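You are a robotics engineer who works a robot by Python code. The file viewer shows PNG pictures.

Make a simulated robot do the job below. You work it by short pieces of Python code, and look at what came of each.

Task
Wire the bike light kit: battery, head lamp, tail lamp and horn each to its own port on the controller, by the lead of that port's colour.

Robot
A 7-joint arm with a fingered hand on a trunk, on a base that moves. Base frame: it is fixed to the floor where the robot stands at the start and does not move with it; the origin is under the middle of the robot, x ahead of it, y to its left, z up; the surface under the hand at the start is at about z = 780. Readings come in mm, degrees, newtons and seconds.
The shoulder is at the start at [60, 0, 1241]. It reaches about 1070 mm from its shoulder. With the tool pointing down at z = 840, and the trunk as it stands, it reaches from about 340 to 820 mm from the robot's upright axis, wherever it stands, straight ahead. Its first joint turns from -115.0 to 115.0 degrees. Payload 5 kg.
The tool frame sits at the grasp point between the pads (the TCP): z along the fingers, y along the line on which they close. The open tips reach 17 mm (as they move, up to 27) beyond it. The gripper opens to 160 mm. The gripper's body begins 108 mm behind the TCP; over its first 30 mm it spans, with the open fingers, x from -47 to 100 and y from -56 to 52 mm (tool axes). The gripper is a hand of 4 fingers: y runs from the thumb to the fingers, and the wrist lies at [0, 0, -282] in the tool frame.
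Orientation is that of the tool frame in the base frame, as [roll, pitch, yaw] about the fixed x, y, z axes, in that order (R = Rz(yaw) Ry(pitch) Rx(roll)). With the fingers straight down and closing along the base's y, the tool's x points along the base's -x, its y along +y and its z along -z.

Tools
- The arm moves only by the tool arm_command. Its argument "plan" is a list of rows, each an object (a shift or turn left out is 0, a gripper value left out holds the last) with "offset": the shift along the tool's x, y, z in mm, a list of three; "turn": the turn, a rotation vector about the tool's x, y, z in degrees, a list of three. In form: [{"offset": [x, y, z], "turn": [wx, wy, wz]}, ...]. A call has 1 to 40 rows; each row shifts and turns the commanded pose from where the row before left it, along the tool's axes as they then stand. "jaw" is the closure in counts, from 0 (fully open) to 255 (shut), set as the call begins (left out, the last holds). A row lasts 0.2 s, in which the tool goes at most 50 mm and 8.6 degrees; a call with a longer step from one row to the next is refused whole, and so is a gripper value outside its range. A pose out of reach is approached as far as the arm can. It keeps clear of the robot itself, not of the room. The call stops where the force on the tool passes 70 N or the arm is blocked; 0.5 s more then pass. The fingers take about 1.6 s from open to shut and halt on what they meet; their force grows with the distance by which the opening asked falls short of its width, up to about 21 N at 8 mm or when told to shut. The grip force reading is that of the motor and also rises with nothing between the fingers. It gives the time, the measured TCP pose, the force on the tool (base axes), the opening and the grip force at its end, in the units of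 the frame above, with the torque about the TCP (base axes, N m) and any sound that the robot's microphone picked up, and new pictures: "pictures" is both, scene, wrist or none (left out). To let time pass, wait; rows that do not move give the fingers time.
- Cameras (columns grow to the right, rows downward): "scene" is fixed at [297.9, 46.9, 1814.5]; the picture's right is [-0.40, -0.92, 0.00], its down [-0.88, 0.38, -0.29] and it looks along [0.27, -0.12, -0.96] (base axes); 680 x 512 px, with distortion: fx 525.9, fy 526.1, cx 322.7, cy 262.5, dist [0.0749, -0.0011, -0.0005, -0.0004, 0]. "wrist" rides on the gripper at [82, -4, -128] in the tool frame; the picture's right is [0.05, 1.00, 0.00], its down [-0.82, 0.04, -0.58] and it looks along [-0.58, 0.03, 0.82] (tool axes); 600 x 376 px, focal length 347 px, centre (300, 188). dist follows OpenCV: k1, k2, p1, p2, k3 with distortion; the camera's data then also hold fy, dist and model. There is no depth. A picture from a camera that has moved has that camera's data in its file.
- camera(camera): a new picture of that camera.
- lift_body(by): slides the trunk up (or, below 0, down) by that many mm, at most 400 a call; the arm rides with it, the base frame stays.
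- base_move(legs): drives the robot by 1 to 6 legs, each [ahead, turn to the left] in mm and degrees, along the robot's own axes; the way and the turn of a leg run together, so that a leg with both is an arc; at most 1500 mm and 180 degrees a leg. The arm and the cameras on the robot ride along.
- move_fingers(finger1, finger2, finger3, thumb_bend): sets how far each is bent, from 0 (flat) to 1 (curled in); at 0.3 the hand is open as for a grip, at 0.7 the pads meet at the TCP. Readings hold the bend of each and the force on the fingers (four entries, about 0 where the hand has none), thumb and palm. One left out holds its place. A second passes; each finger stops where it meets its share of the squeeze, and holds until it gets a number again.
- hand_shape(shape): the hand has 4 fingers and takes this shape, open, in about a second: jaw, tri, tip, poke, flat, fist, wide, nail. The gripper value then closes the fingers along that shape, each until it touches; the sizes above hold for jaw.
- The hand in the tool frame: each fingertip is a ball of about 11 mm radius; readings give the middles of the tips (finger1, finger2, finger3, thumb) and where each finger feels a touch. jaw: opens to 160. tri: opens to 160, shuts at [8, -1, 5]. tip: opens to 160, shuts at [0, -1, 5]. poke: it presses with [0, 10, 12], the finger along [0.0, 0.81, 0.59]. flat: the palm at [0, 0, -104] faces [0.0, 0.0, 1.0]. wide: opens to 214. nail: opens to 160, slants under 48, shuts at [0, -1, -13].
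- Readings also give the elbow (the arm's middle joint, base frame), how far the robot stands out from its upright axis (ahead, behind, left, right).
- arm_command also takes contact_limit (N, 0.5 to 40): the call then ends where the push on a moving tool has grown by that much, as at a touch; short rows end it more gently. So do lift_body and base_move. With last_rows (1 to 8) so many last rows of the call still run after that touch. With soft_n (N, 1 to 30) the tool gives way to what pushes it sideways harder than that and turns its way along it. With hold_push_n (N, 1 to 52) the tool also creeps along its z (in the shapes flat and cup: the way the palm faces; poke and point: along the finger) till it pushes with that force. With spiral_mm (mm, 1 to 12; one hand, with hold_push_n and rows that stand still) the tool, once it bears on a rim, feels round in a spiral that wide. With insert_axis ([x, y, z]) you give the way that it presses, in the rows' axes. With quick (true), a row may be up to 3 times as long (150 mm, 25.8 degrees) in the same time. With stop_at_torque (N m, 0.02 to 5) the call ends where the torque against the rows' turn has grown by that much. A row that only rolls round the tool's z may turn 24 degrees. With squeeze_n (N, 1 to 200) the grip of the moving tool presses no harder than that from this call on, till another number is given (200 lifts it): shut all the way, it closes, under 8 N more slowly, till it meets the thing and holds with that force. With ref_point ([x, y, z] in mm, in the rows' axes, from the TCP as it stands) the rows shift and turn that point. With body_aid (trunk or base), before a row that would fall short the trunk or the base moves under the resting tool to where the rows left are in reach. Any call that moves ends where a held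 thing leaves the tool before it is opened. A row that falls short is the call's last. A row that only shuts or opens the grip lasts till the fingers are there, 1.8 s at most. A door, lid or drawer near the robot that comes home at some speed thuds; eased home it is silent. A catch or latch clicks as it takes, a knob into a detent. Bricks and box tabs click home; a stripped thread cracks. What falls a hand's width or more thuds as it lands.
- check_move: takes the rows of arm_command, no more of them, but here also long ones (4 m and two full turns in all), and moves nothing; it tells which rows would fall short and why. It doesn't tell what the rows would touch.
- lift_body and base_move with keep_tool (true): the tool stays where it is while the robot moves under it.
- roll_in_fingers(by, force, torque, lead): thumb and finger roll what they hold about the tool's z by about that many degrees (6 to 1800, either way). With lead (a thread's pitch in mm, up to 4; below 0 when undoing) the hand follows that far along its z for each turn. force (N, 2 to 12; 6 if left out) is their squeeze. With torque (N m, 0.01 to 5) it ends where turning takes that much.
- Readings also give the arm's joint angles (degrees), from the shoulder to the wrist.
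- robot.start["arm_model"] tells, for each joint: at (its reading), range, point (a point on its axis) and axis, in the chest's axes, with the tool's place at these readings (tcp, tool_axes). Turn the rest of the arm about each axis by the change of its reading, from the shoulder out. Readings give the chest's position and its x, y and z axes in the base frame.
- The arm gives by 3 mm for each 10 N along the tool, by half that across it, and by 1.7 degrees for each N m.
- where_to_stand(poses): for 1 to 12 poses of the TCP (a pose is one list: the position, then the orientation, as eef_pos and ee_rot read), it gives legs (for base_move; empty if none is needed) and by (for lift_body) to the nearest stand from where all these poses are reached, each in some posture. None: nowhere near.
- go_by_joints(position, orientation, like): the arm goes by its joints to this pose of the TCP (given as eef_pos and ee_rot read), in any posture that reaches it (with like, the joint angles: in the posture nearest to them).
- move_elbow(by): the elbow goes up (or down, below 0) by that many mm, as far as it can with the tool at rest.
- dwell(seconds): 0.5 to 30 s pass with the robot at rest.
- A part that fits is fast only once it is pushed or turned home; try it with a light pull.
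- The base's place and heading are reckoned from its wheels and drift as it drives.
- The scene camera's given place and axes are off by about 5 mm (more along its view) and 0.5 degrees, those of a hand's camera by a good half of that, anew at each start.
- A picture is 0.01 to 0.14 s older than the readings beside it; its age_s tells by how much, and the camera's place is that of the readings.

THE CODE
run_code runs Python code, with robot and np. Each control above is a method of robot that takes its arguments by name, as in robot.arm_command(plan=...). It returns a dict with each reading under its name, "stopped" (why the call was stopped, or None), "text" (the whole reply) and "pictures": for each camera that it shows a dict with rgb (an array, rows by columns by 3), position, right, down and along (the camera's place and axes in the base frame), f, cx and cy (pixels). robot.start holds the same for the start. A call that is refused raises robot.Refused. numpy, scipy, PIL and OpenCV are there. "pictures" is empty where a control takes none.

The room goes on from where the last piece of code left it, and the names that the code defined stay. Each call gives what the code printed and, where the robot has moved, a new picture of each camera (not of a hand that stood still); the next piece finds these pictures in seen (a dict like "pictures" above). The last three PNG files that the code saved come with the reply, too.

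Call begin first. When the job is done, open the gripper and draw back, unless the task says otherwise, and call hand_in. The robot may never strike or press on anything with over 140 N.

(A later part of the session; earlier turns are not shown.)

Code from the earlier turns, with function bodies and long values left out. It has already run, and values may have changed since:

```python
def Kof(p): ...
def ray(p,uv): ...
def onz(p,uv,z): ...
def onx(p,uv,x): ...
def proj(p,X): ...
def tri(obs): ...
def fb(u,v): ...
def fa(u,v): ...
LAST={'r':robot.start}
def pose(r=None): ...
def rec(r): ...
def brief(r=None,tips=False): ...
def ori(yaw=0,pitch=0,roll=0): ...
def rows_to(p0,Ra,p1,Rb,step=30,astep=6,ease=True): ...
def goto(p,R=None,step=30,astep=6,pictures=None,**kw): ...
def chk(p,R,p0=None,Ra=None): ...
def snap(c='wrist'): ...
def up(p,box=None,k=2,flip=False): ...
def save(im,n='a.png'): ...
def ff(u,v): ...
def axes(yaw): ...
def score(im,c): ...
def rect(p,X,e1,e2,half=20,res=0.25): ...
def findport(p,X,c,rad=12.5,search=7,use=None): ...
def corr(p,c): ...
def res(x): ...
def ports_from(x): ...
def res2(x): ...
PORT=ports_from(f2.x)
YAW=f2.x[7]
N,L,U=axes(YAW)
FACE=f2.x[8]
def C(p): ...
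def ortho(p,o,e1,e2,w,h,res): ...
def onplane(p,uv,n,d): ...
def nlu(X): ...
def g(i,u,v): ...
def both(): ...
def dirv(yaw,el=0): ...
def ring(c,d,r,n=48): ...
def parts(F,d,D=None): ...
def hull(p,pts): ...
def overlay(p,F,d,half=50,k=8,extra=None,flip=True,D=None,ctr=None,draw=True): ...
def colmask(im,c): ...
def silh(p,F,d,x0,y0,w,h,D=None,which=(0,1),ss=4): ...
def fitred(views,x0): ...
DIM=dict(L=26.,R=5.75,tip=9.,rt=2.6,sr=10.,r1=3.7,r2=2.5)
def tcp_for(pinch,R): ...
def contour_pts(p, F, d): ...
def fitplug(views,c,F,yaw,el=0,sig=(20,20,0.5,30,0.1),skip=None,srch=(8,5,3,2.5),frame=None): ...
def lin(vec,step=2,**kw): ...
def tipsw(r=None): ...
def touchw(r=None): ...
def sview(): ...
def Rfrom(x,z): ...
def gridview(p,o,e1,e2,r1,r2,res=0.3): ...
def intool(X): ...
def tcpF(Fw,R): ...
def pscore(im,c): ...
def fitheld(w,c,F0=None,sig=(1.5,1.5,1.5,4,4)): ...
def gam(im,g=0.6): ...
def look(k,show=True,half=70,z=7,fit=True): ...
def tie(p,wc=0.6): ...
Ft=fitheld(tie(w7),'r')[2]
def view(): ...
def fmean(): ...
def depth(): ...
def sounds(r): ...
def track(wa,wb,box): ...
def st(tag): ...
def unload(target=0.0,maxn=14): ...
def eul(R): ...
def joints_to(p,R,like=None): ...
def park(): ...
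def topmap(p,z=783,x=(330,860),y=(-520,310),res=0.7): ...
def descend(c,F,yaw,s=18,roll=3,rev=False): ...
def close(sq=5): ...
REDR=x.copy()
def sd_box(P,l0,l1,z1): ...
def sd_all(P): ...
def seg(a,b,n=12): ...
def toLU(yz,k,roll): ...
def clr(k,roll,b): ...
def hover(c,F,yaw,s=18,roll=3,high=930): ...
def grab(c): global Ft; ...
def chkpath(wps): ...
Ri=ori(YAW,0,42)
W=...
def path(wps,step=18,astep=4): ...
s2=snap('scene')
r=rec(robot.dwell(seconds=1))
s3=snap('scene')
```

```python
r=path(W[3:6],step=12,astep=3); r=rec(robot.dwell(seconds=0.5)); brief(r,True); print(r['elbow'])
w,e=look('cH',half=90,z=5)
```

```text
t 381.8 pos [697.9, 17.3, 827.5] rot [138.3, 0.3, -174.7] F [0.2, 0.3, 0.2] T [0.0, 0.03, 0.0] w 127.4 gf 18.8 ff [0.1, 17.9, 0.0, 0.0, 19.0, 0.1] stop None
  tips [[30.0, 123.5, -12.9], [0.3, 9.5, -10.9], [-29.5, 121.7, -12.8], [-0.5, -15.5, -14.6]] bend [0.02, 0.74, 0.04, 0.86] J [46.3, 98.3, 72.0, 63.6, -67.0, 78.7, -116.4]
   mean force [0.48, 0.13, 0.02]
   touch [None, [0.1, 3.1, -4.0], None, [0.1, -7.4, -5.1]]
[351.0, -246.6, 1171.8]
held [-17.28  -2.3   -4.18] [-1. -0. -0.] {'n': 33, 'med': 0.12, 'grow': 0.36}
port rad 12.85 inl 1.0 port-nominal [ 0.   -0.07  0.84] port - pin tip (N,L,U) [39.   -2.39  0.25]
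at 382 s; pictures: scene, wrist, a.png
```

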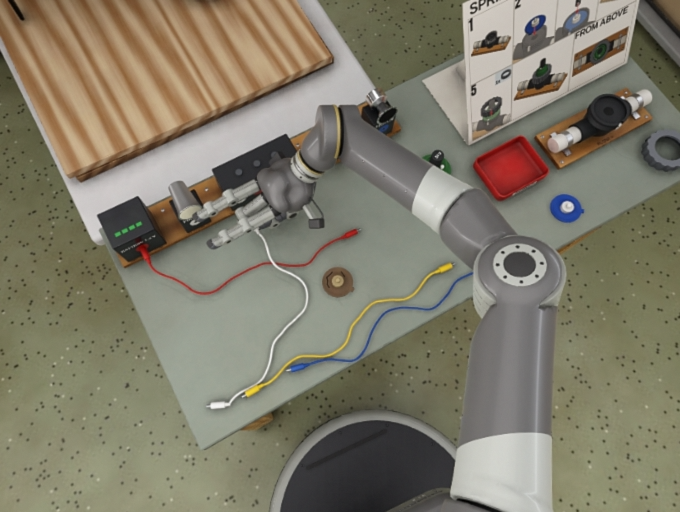

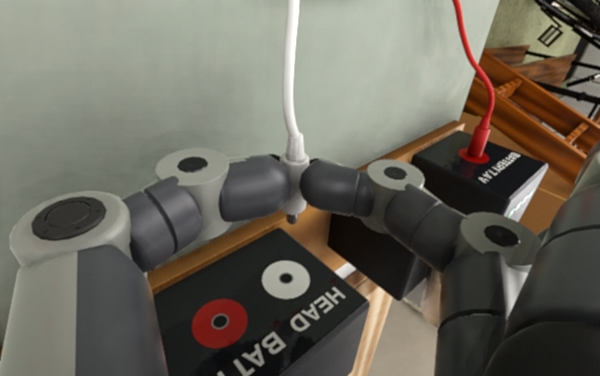

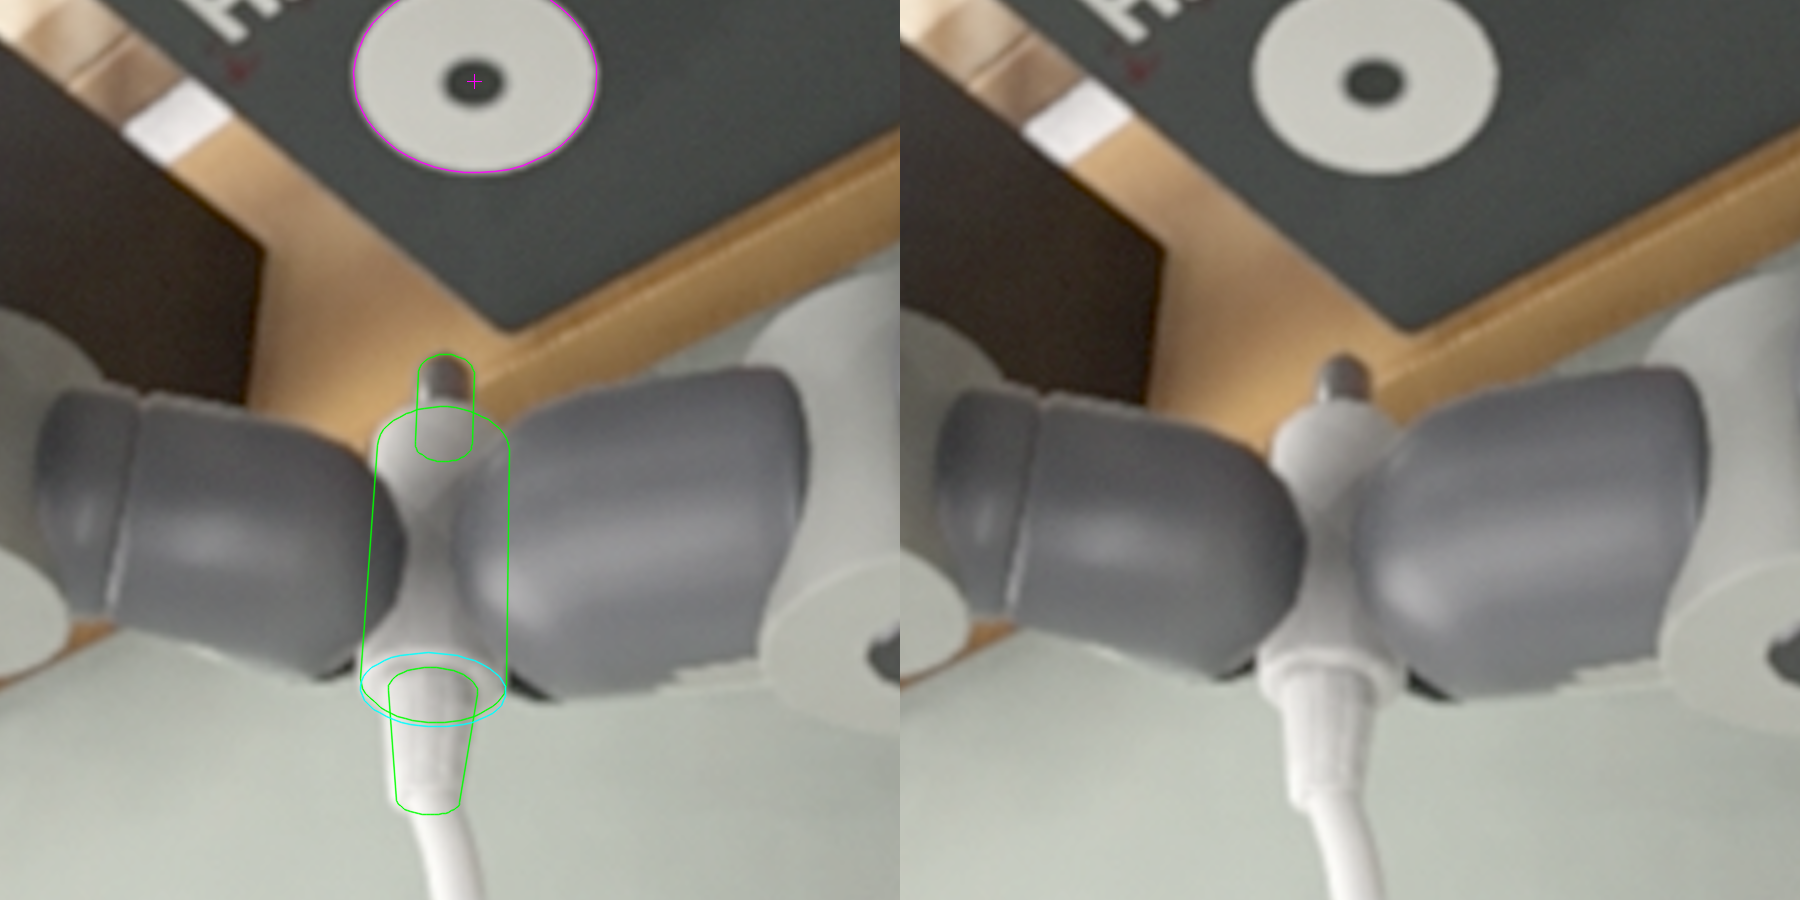

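```python
def approach(k,stops=(22,10,3)):
    w,e=look(k,False,fit=False)
    for s_ in stops:
        if e[0]<s_+1: continue
        r=lin(N*(e[0]-s_)+L*e[1]+U*e[2],2,contact_limit=3)
        if r['stopped']: brief(r,True); raise RuntimeError('touch')
        r=rec(robot.dwell(seconds=0.5))
        w,e=look(k,False,fit=False)
    for i in range(4):
        if np.hypot(e[1],e[2])<0.45: break
        r=lin(L*e[1]+U*e[2],1); r=rec(robot.dwell(seconds=0.5)); w,e=look(k,False,fit=False)
    brief(LAST['r'],True)
    return look(k)
w,e=approach('cH')
```

```text
port rad 12.85 inl 1.0 port-nominal [-0.   -0.07  0.84] port - pin tip (N,L,U) [39.   -2.39  0.25]
port rad 12.82 inl 1.0 port-nominal [-0.   -0.72 -0.91] port - pin tip (N,L,U) [22.38  0.25  0.  ]
port rad 12.75 inl 0.93 port-nominal [ 0.   -1.98  0.3 ] port - pin tip (N,L,U) [ 9.06 -0.5   0.41]
port rad 12.68 inl 0.92 port-nominal [ 0.   -1.54  0.01] port - pin tip (N,L,U) [ 2.7  -0.17  0.39]
t 388.6 pos [733.3, 17.2, 827.3] rot [138.3, 0.3, -174.7] F [-0.2, 0.2, -0.2] T [0.01, -0.03, 0.0] w 127.4 gf 18.9 ff [0.0, 18.0, 0.0, 0.1, 18.9, 0.0] stop None
  tips [[30.0, 123.5, -12.9], [0.3, 9.5, -10.9], [-29.5, 121.7, -12.8], [-0.5, -15.5, -14.6]] bend [0.02, 0.74, 0.04, 0.86] J [39.3, 98.8, 72.1, 51.2, -65.5, 83.8, -122.3]
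   mean force [-0.14, 0.08, 0.16]
   touch [None, [0.1, 2.5, -4.0], None, [0.6, -6.6, -5.1]]
held [-17.27  -2.22  -4.11] [-1.  0.  0.] {'n': 33, 'med': 0.1, 'grow': 0.31}
port rad 12.67 inl 0.92 port-nominal [ 0.   -1.55  0.02] port - pin tip (N,L,U) [ 2.7  -0.18  0.4 ]
at 389 s; pictures: scene, wrist, a.png
```

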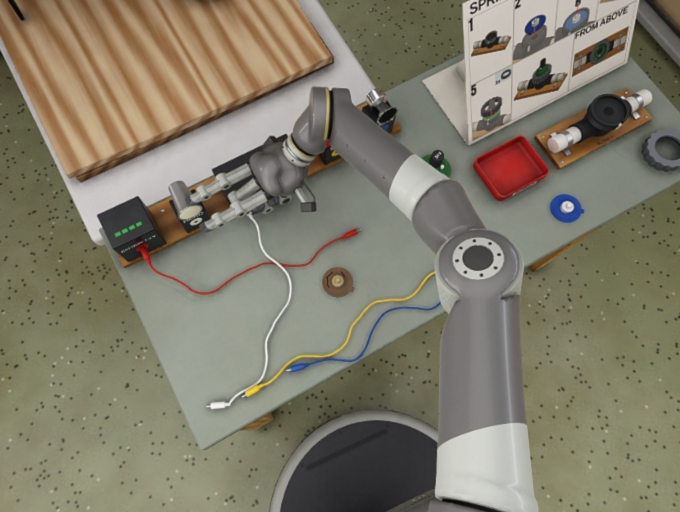

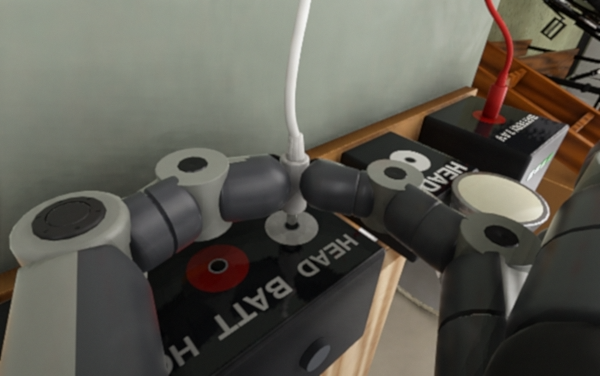

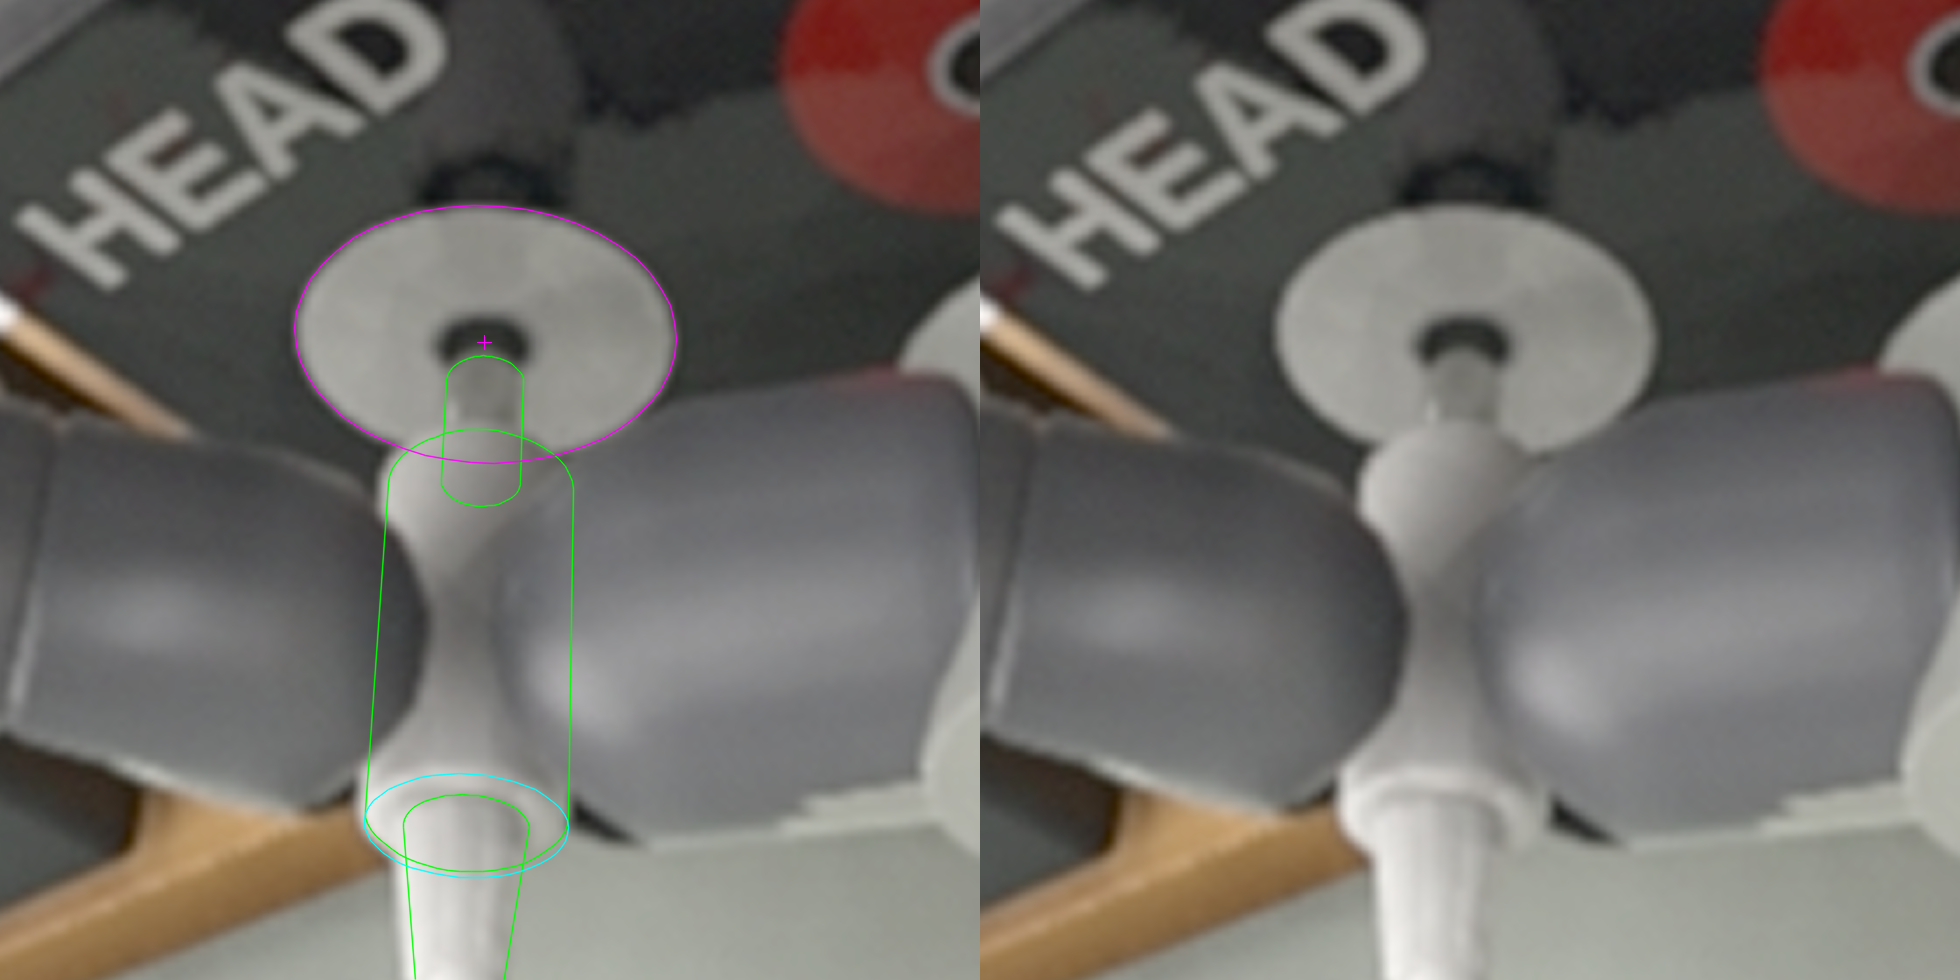

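```python
def push(k,maxn=26,fmax=11.3,snapped=False):
    wref=view();w=wref;f=fmean()
    for i in range(maxn):
        side=np.clip(f[1:]*0.3,-0.6,0.6)*(np.abs(f[1:])>0.6)
        adv=0.9 if np.abs(f[1:]).max()<1.8 else 0.2
        r=lin(N*adv+L*side[0]+U*side[1],0.45); sd=sounds(r); f=fmean(); sd.update(sounds(LAST['r'])); w=view()
        if 'snap' in str(sd) or 'click' in str(sd): snapped=True
        p_,R_=w['tcp'];dep=(p_+R_.apply(Ft))@N+DIM['tip']-FACE
        sl,q=track(wref,w,(284,135,306,162));ff_=LAST['r']['finger forces']
        print(i,'depth',round(dep,1),'F',f,'ff',ff_,'slip px',sl,sd or '')
        if snapped and (f[0]<-fmax or sl[1]<-1.2): break
        if f[0]<-13.5 or np.abs(f[1:]).max()>4.5 or sl[1]<-3 or max(ff_[0],ff_[2],ff_[3],ff_[5])>1.5: print('halt'); break
    return snapped
ok=push('cH');print(ok)
w,e=look('cH',fit=False)
```

```text
0 depth -3.4 F [-0.16 -0.22 -0.19] ff [0.0, 18.0, 0.1, 0.0, 19.0, 0.1] slip px [0. 0.] 
1 depth -3.4 F [ 0.04 -0.23  0.11] ff [0.1, 18.0, 0.1, 0.0, 18.9, 0.0] slip px [0. 0.] 
2 depth -1.4 F [0.12 0.18 0.08] ff [0.0, 18.0, 0.0, 0.0, 19.0, 0.1] slip px [0. 0.] 
3 depth -0.0 F [0.17 0.06 0.13] ff [0.0, 17.9, 0.0, 0.1, 18.9, 0.1] slip px [-0.2 -0.2] 
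4 depth -0.8 F [-0.1  -0.02 -0.02] ff [0.0, 18.0, 0.1, 0.1, 18.9, 0.0] slip px [-0.2 -0.2] 
5 depth 0.9 F [-1.85  0.83 -0.88] ff [0.0, 18.1, 0.0, 0.1, 18.9, 0.0] slip px [ 0.  -0.2] 
6 depth 1.3 F [-1.76  1.1  -2.16] ff [0.0, 17.8, 0.0, 0.1, 19.2, 0.0] slip px [-0.2 -0.6] 
7 depth 1.9 F [-3.95 -0.17 -0.92] ff [0.1, 17.7, 0.0, 0.0, 19.0, 0.0] slip px [-0.2 -0.8] 
8 depth 1.9 F [-3.6   0.39 -1.06] ff [0.1, 17.6, 0.0, 0.1, 18.9, 0.0] slip px [-0.2 -0.8] 
9 depth 3.3 F [-4.42  0.94 -0.79] ff [0.0, 18.0, 0.0, 0.1, 18.3, 0.0] slip px [-0.2 -0.8] 
10 depth 3.7 F [-6.2   1.18  1.14] ff [0.0, 18.6, 0.1, 0.0, 18.0, 0.0] slip px [ 0.  -0.8] 
11 depth 3.1 F [-6.63 -0.36 -0.45] ff [0.1, 17.7, 0.1, 0.1, 19.3, 0.0] slip px [ 0.  -0.8] 
12 depth 5.8 F [-9.15 -1.11 -0.42] ff [0.0, 17.8, 0.0, 0.0, 19.7, 0.0] slip px [-0.2 -1.4] 
13 depth 5.8 F [-9.3  -0.71 -0.44] ff [0.1, 18.0, 0.1, 0.0, 19.3, 0.0] slip px [-0.2 -1.4] 
14 depth 5.2 F [-7.89  1.32 -0.31] ff [0.0, 18.3, 0.1, 0.0, 18.9, 0.0] slip px [ 0.  -1.2] 
15 depth 7.3 F [-7.71 -0.1   0.01] ff [0.1, 18.1, 0.0, 0.1, 19.2, 0.0] slip px [ 0.  -1.2] 
16 depth 7.7 F [-7.98 -0.21  1.27] ff [0.0, 18.4, 0.1, 0.1, 18.7, 0.1] slip px [ 0.  -1.4] {'heard': 'snap'}
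True
port rad 12.56 inl 0.46 port-nominal [ 0.   -0.42 -0.1 ] port - pin tip (N,L,U) [-7.67 -0.02  0.54]
at 409 s; pictures: scene, wrist, a.png
```

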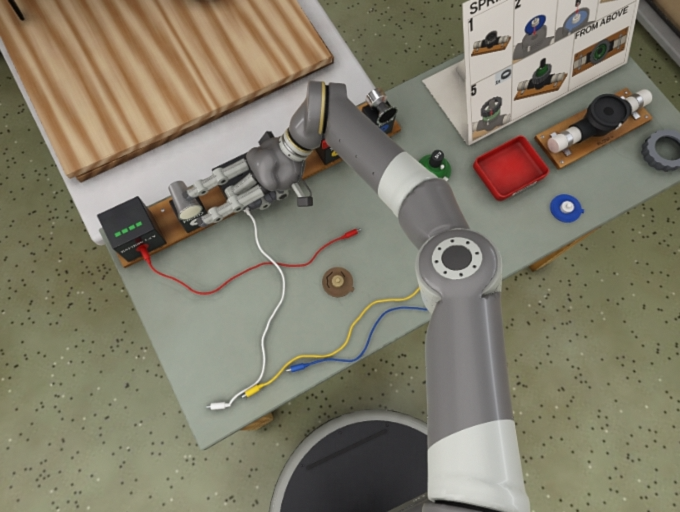

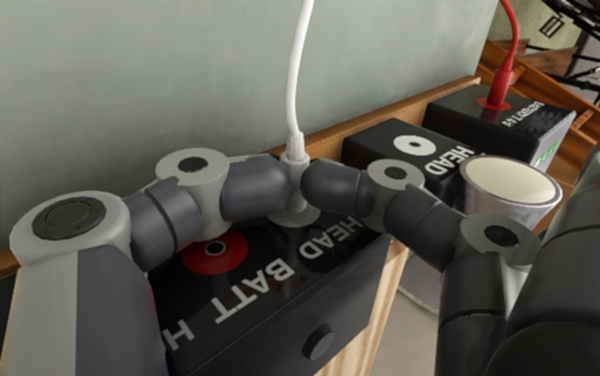

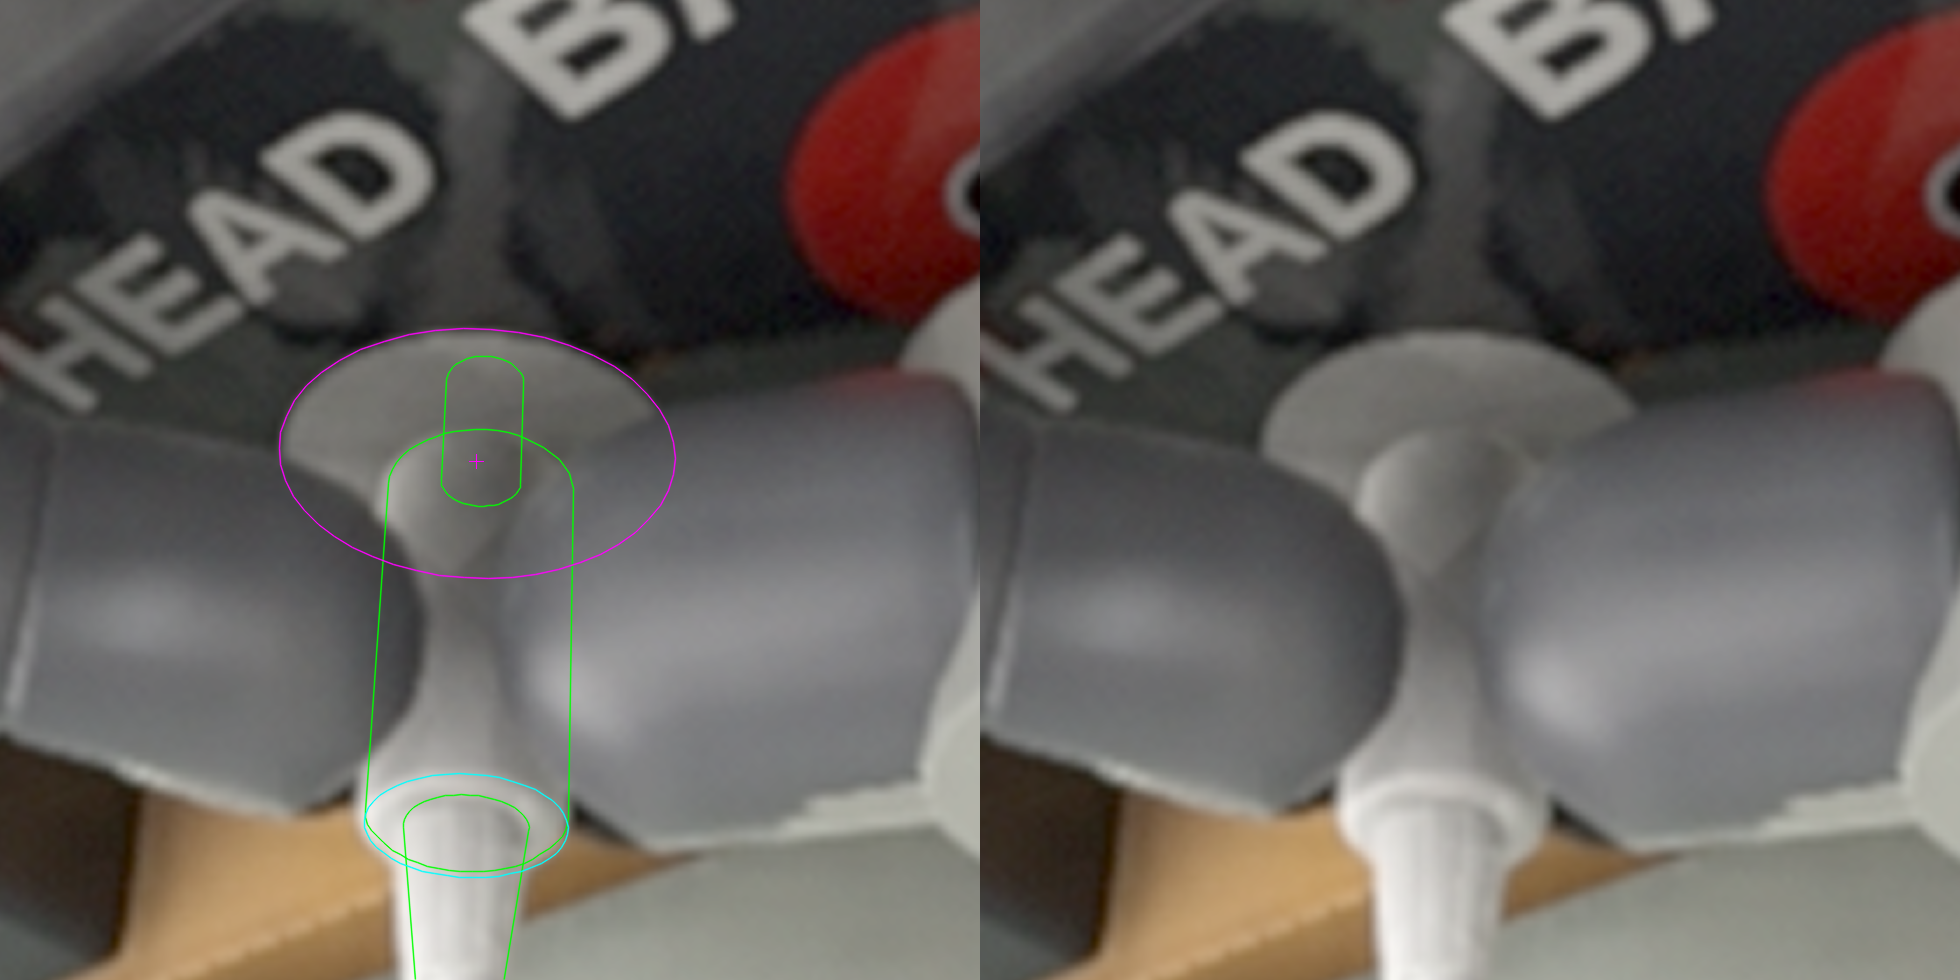

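```python
ok=push('cH',maxn=7,snapped=True)
def release(k,jaw=228):
    unload(2.5); print('pull',fmean())
    r=rec(robot.arm_command(plan=[{}]*5,jaw=jaw)); brief(r,True)
    p_,R_=pose();zt=R_.apply([0,0,-1])
    r=lin(-N*4,2,contact_limit=3); print(r['stopped'],r['finger forces'])
    r=lin(-N*6+zt*14,2.5,contact_limit=3); print(r['stopped'],r['finger forces'])
    r=lin(-N*22+zt*10+U*6,4,contact_limit=3); print(r['stopped'],r['finger forces'])
    r=lin(-N*25+U*20,10)
    r=rec(robot.arm_command(plan=[{}]*2,jaw=212))
    w=view();ww=dict(C(w));ww['rgb']=gam(w['rgb'])
    save(np.hstack([overlay(ww,PORT[k],N,60,7,extra=[ring(PORT[k],N,12.9)]),overlay(ww,PORT[k],N,60,7,draw=False)]))
release('cH')
```

```text
0 depth 9.4 F [-7.94 -0.37 -0.58] ff [0.0, 17.9, 0.0, 0.0, 19.6, 0.1] slip px [-0.2 -0.2] 
1 depth 9.8 F [-8.34 -0.38 -0.38] ff [0.0, 17.8, 0.0, 0.0, 19.7, 0.0] slip px [-0.2 -0.4] 
2 depth 9.8 F [-12.51   0.2   -0.15] ff [0.0, 18.3, 0.0, 0.1, 19.0, 0.0] slip px [ 0.  -0.6] 
  unload [-10.81  -0.05  -0.38] {}
  unload [-6.22 -0.54 -0.44] {}
  unload [-1.66  0.04 -0.48] {}
  unload [3.42 1.08 0.12] {}
pull [ 3.5   0.78 -0.18]
t 419.6 pos [744.8, 19.1, 827.2] rot [138.0, -0.1, -174.7] F [0.2, -0.1, -0.7] T [0.01, -0.02, 0.01] w 17.4 gf 0.0 ff [0.0, 0.0, 0.0, 0.0, 0.0, 0.0] stop None
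  tips [[30.5, 124.6, -15.1], [0.1, 18.5, -11.5], [-30.8, 124.7, -14.7], [-0.6, -21.8, -14.0]] bend [0.01, 0.71, 0.01, 0.56] J [35.8, 99.3, 71.7, 45.0, -64.7, 86.8, -125.4]
   mean force [0.83, 0.24, 0.13]
   joints allow a turn about the tool's z of [310.0, -40.0]
None [0.1, 0.1, 0.1, 0.0, 0.0, 0.0]
None [0.0, 0.0, 0.0, 0.0, 0.0, 0.0]
None [0.1, 0.0, 0.0, 0.0, 0.0, 0.0]
at 426 s; pictures: scene, wrist, a.png
```

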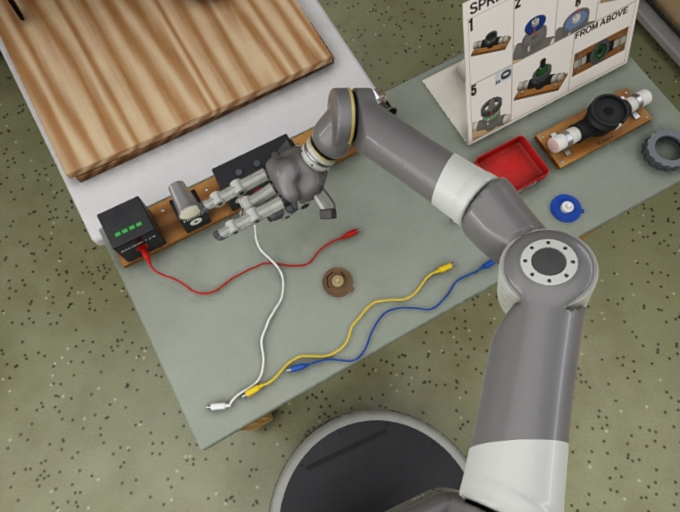

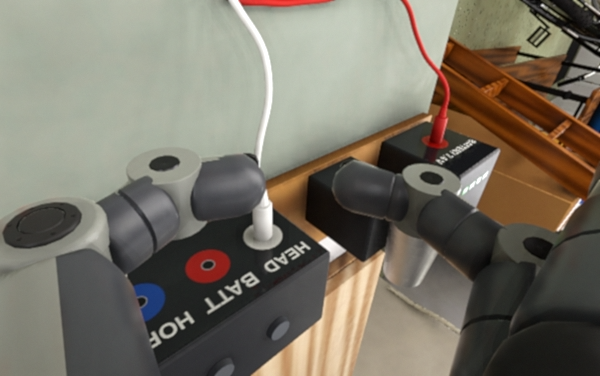

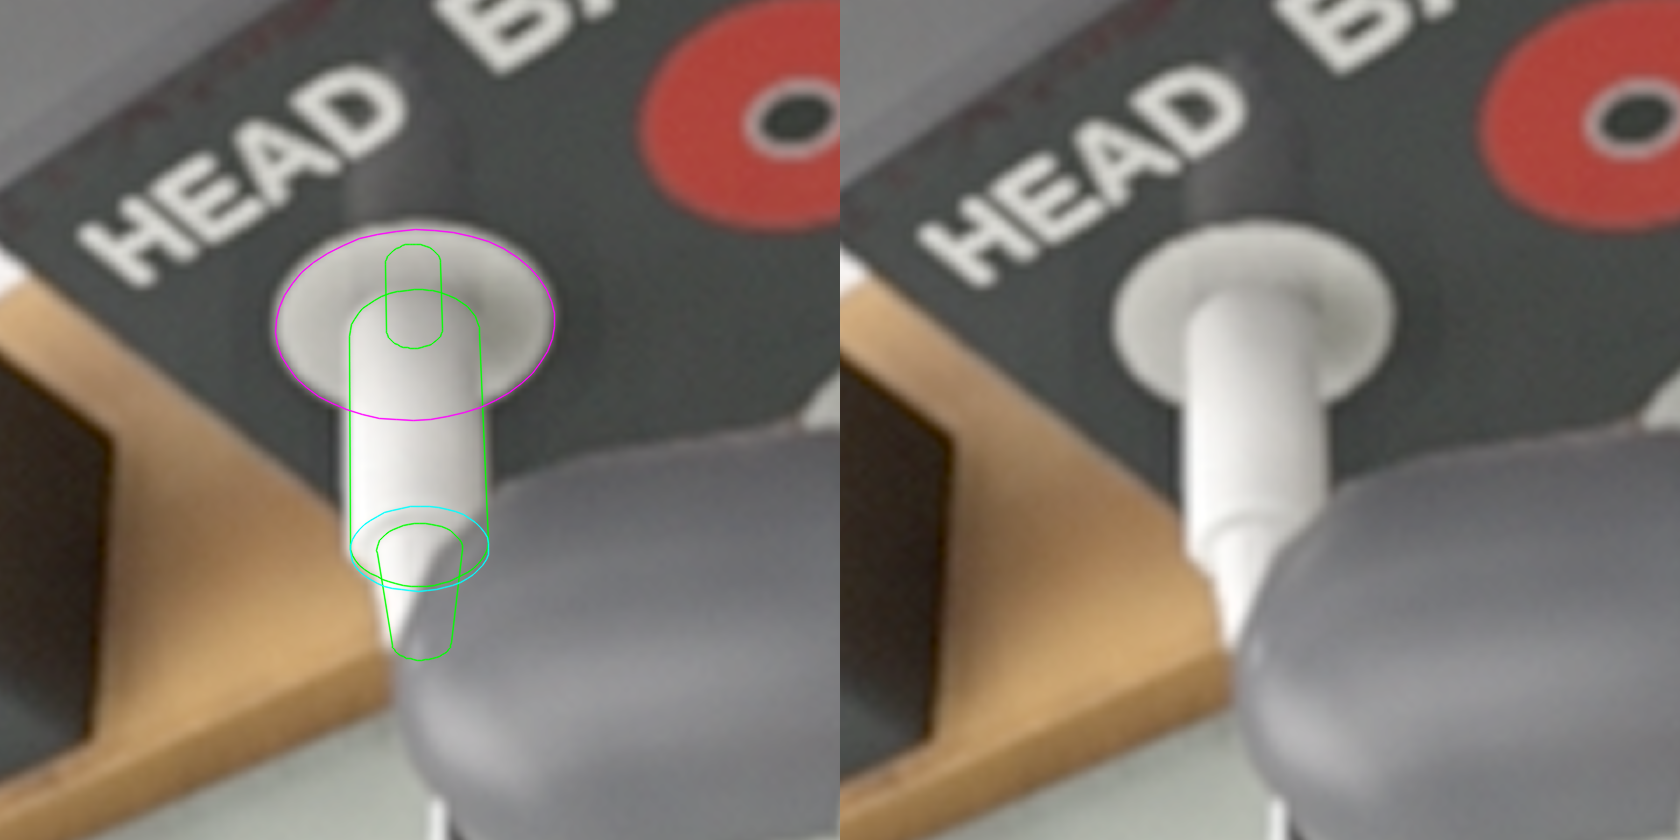

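```python
r=path([([630,-60,930],ori(0,0,15)),([620,-150,940],ori(-60,0,3))],step=25,astep=6)
w,x=hover('r',REDR[:2],REDR[3],high=900)
im1=overlay(C(w),x[:3],dirv(x[3]),80,5)
assert LAST['r']['stopped'] is None and np.linalg.norm(x[:2]-REDR[:2])<8
print('spare tips N',[round(t@N,1) for t in tipsw()])
w,x=descend('r',x[:3].copy(),x[3],s=18.5)
save(np.hstack([im1,overlay(C(w),x[:3],dirv(x[3]),100,4)]))
```

```text
every row is in reach
t 433.8 pos [623.4, -162.2, 821.6] rot [177.0, -0.3, 92.1] F [-0.1, -0.8, 0.1] T [0.03, 0.0, -0.02] w 26.8 gf 0.0 ff [0.0, 0.0, 0.1, 0.0, 0.0, 0.0] stop None
  tips [[30.5, 124.6, -15.1], [0.4, 24.0, -11.5], [-30.8, 124.7, -14.7], [-0.2, -26.0, -13.7]] bend [0.01, 0.69, 0.01, 0.54] J [51.7, 71.0, 49.2, 94.1, -84.9, 55.4, 11.6]
   joints allow a turn about the tool's z of [160.0, -180.0]
[ 620.58 -179.52  786.29  -88.08   -0.  ] {'n': 120, 'med': 0.11, 'grow': -0.78}
spare tips N [np.float64(731.1), np.float64(629.3), np.float64(727.8), np.float64(579.3)]
fit [ 621.59 -179.65  786.29  -88.01    0.  ] {'n': 136, 'med': 0.15, 'grow': -0.74} corr [-0.28 -1.19  0.  ]
t 438.9 pos [622.2, -162.7, 780.3] rot [176.5, 0.1, 92.2] F [-0.4, -0.7, 1.4] T [-0.03, 0.01, 0.02] w 26.9 gf 0.0 ff [0.1, 0.0, 0.0, 0.0, 1.0, 0.1] stop stopped in row 12: the force on the tool changed by as much as was asked; the commanded pose now lies on the row's line, as far along as the tool got
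   touch [None, None, None, [0.0, -27.4, -1.4]]
   joints allow a turn about the tool's z of [160.0, -180.0]
   stopped in row 12 the force on the tool changed by as much as was asked; the commanded pose now lies on the row's line, as far along as the tool got
[None, None, None, array([ 594.8, -163.8,  780. ])]
[ 621.36 -179.91  786.28  -88.      0.  ] {'n': 144, 'med': 0.15, 'grow': -0.84} F tool [-17.08  -2.1   -6.65]
at 439 s; pictures: scene, wrist, a.png
```

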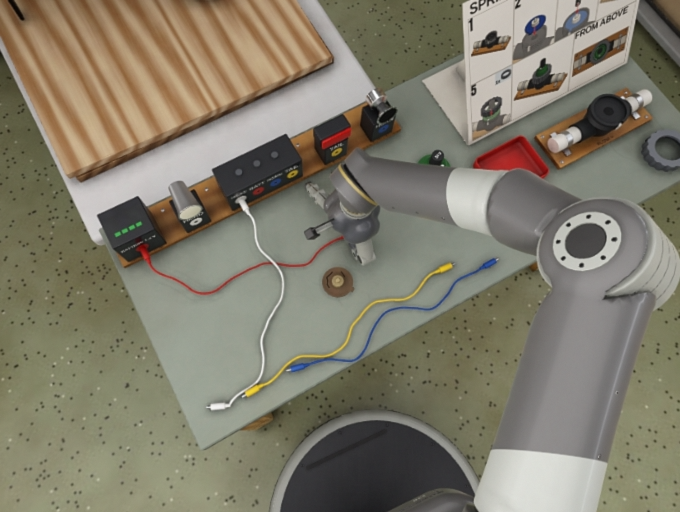

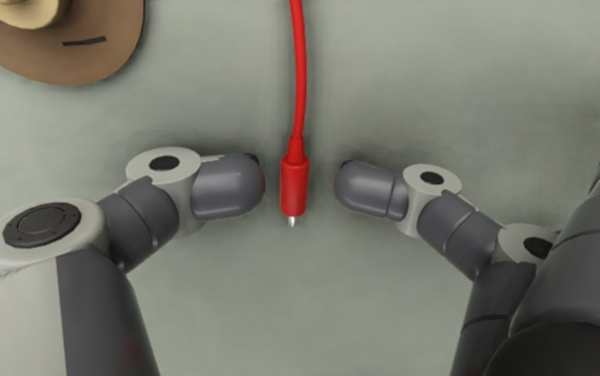

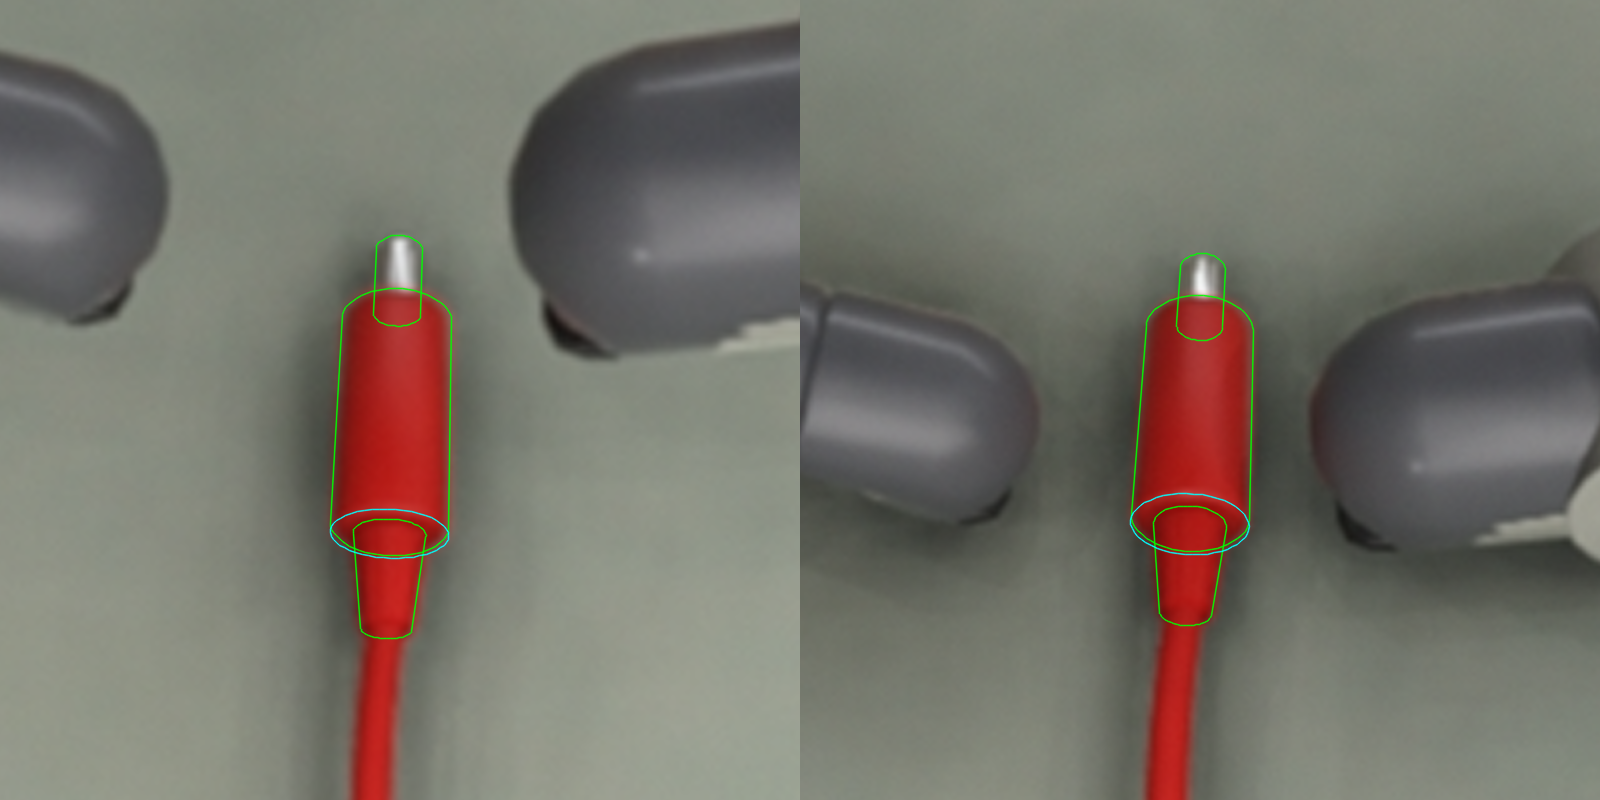

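```python
wg=grab('r')
Ri=ori(YAW,0,35)
W=[([632,-160,880],ori(-85,0,6)),([668,-112,915],ori(-45,0,18)),([692,-55,890],ori(0,0,33)),(tcpF(PORT['cB']-N*50,Ri),Ri)]
print(chkpath(W+[(tcpF(PORT['cB'],Ri),Ri)]))
```

```text
t 442.6 pos [622.7, -162.4, 780.6] rot [176.1, 0.0, 92.1] F [1.6, -0.1, 4.4] T [0.09, -0.36, -0.04] w 4.5 gf 5.1 ff [3.4, 3.8, 0.1, 0.1, 3.5, 0.0] stop None
   mean force [0.55, 0.08, 4.23]
   touch [[29.6, 104.4, 7.1], [-0.5, 3.1, -8.9], None, [0.1, -6.7, -8.5]]
   joints allow a turn about the tool's z of [160.0, -180.0]
t 443.9 pos [621.4, -163.8, 799.2] rot [176.9, 0.2, 92.2] F [0.1, 0.2, -0.4] T [0.02, 0.01, 0.01] w 2.9 gf 5.1 ff [0.0, 3.8, 0.0, 0.0, 4.0, 0.0] stop None
   touch [None, [0.0, 2.2, -5.1], None, [0.0, -7.6, -4.9]]
   joints allow a turn about the tool's z of [160.0, -180.0]
t 446.2 pos [621.4, -163.7, 798.9] rot [176.9, 0.2, 92.2] F [0.1, 0.1, -0.1] T [0.02, 0.01, -0.02] w 2.5 gf 12.1 ff [0.0, 10.4, 0.1, 0.0, 10.8, 0.0] stop None
   mean force [0.31, 0.0, -0.19]
   touch [None, [0.1, 3.3, -3.0], None, [0.3, -7.6, -4.2]]
t 449.0 pos [621.4, -163.7, 798.8] rot [176.9, 0.2, 92.2] F [-0.8, 0.8, -0.2] T [-0.02, 0.02, -0.01] w 1.9 gf 20.2 ff [0.0, 16.3, 0.0, 0.1, 16.6, 0.0] stop None
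  tips [[29.9, 94.8, 4.7], [-0.4, 10.3, -10.6], [-29.8, 103.4, 2.4], [0.1, -15.5, -13.5]] bend [0.27, 0.74, 0.18, 0.59] J [50.7, 72.5, 47.3, 93.6, -85.9, 53.2, 13.5]
   mean force [0.16, 0.1, -0.26]
   touch [None, [-0.3, 3.2, -3.1], None, [0.0, -8.1, -3.2]]
t 453.0 pos [621.4, -163.7, 798.8] rot [176.9, 0.2, 92.2] F [0.3, -0.5, -0.4] T [0.0, 0.0, -0.03] w 125.2 gf 17.2 ff [0.0, 16.4, 0.0, 0.0, 16.5, 0.0] stop None
  tips [[30.3, 120.0, -10.7], [-0.4, 10.3, -10.6], [-30.0, 107.8, -1.6], [0.1, -15.5, -13.5]] bend [0.05, 0.74, 0.15, 0.59] J [50.7, 72.5, 47.3, 93.6, -85.9, 53.2, 13.5]
   mean force [0.03, 0.05, -0.18]
   touch [None, [0.2, 3.1, -3.6], None, [-0.1, -7.7, -2.3]]
held [-17.42  -3.07  -3.8 ] [-57.29  -0.9   -0.29] {'n': 59, 'med': 0.17, 'grow': -0.74}
every row is in reach
at 453 s; pictures: scene, wrist, a.png
```

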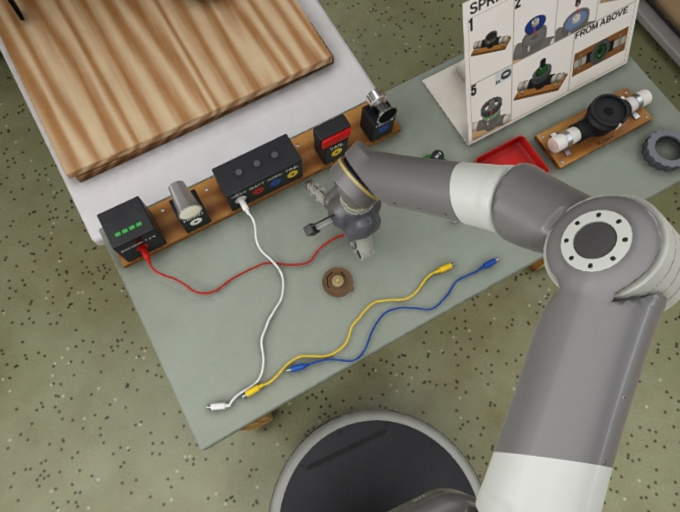

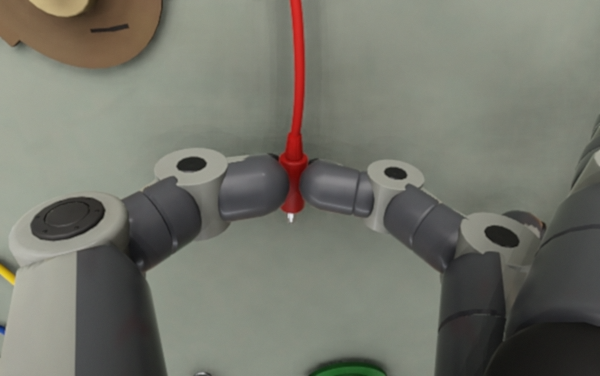

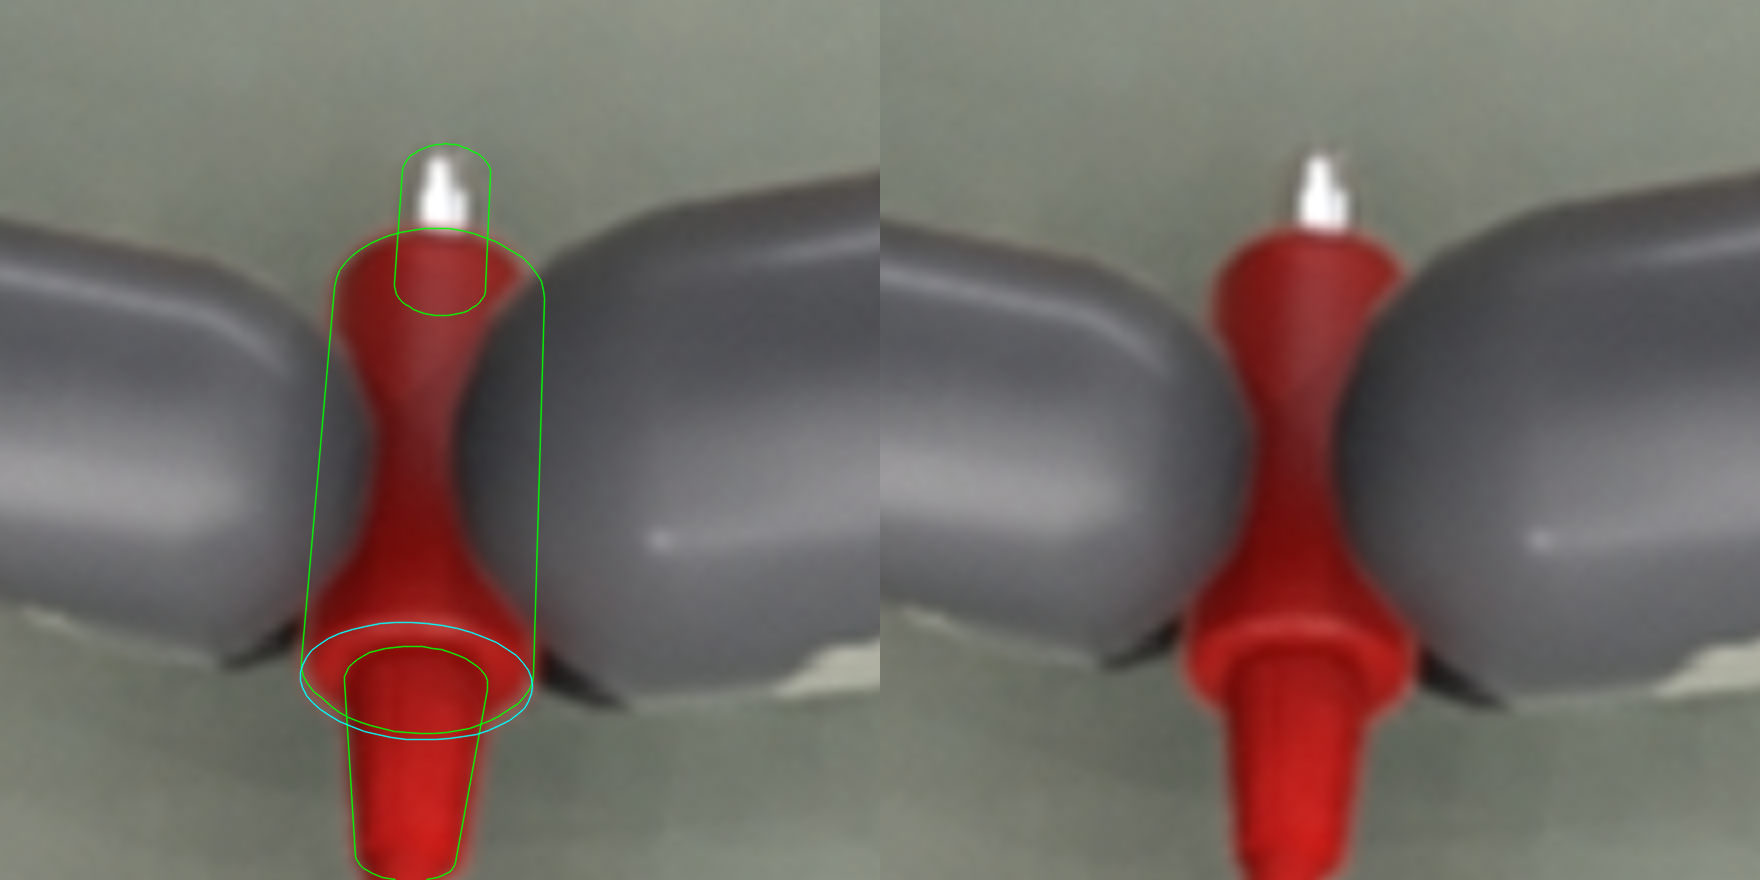

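```python
Ft[1]=-2.85
for i in range(3):
    r=rec(robot.move_fingers(finger1=0,finger3=0)); print(r['bend'],r['fingertips'][2]); r=rec(robot.dwell(seconds=1.5)); print(r['bend'],r['fingertips'][2],r['finger forces'])
    if r['bend'][2]<0.05: break
r=path(W,step=12,astep=3); r=rec(robot.dwell(seconds=0.5)); brief(r,True)
w,e=look('cB',half=90,z=5)
```

```text
[0.01, 0.74, 0.15, 0.59] [-30.0, 107.8, -1.6]
[0.0, 0.74, 0.14, 0.59] [-30.0, 107.8, -1.6] [0.1, 16.5, 0.0, 0.0, 16.5, 0.0]
[0.0, 0.74, 0.14, 0.59] [-30.0, 107.8, -1.6]
[0.0, 0.74, 0.14, 0.59] [-30.0, 107.8, -1.6] [0.0, 16.4, 0.0, 0.1, 16.5, 0.0]
[0.0, 0.74, 0.14, 0.59] [-30.0, 107.8, -1.6]
[0.0, 0.74, 0.14, 0.59] [-30.0, 107.8, -1.6] [0.1, 16.4, 0.0, 0.0, 16.5, 0.0]
t 470.7 pos [701.5, -23.1, 829.3] rot [145.0, 0.2, -174.8] F [0.8, -0.2, -0.9] T [0.0, 0.06, 0.01] w 130.8 gf 17.1 ff [0.0, 16.6, 0.1, 0.0, 17.4, 0.0] stop None
  tips [[29.9, 125.5, -17.2], [-0.4, 10.3, -10.6], [-29.5, 107.4, -1.8], [0.1, -15.5, -13.5]] bend [0.0, 0.74, 0.14, 0.59] J [46.7, 92.5, 67.5, 64.9, -66.3, 77.5, -115.1]
   mean force [0.22, -0.15, 0.05]
   touch [None, [0.2, 3.1, -3.0], None, [-0.9, -8.3, -4.0]]
held [-17.72  -2.93  -3.77] [-1.   -0.01  0.  ] {'n': 56, 'med': 0.19, 'grow': -0.78}
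port rad 12.75 inl 1.0 port-nominal [ 0.   -1.38  0.19] port - pin tip (N,L,U) [38.84 -2.65 -1.24]
at 471 s; pictures: scene, wrist, a.png
```

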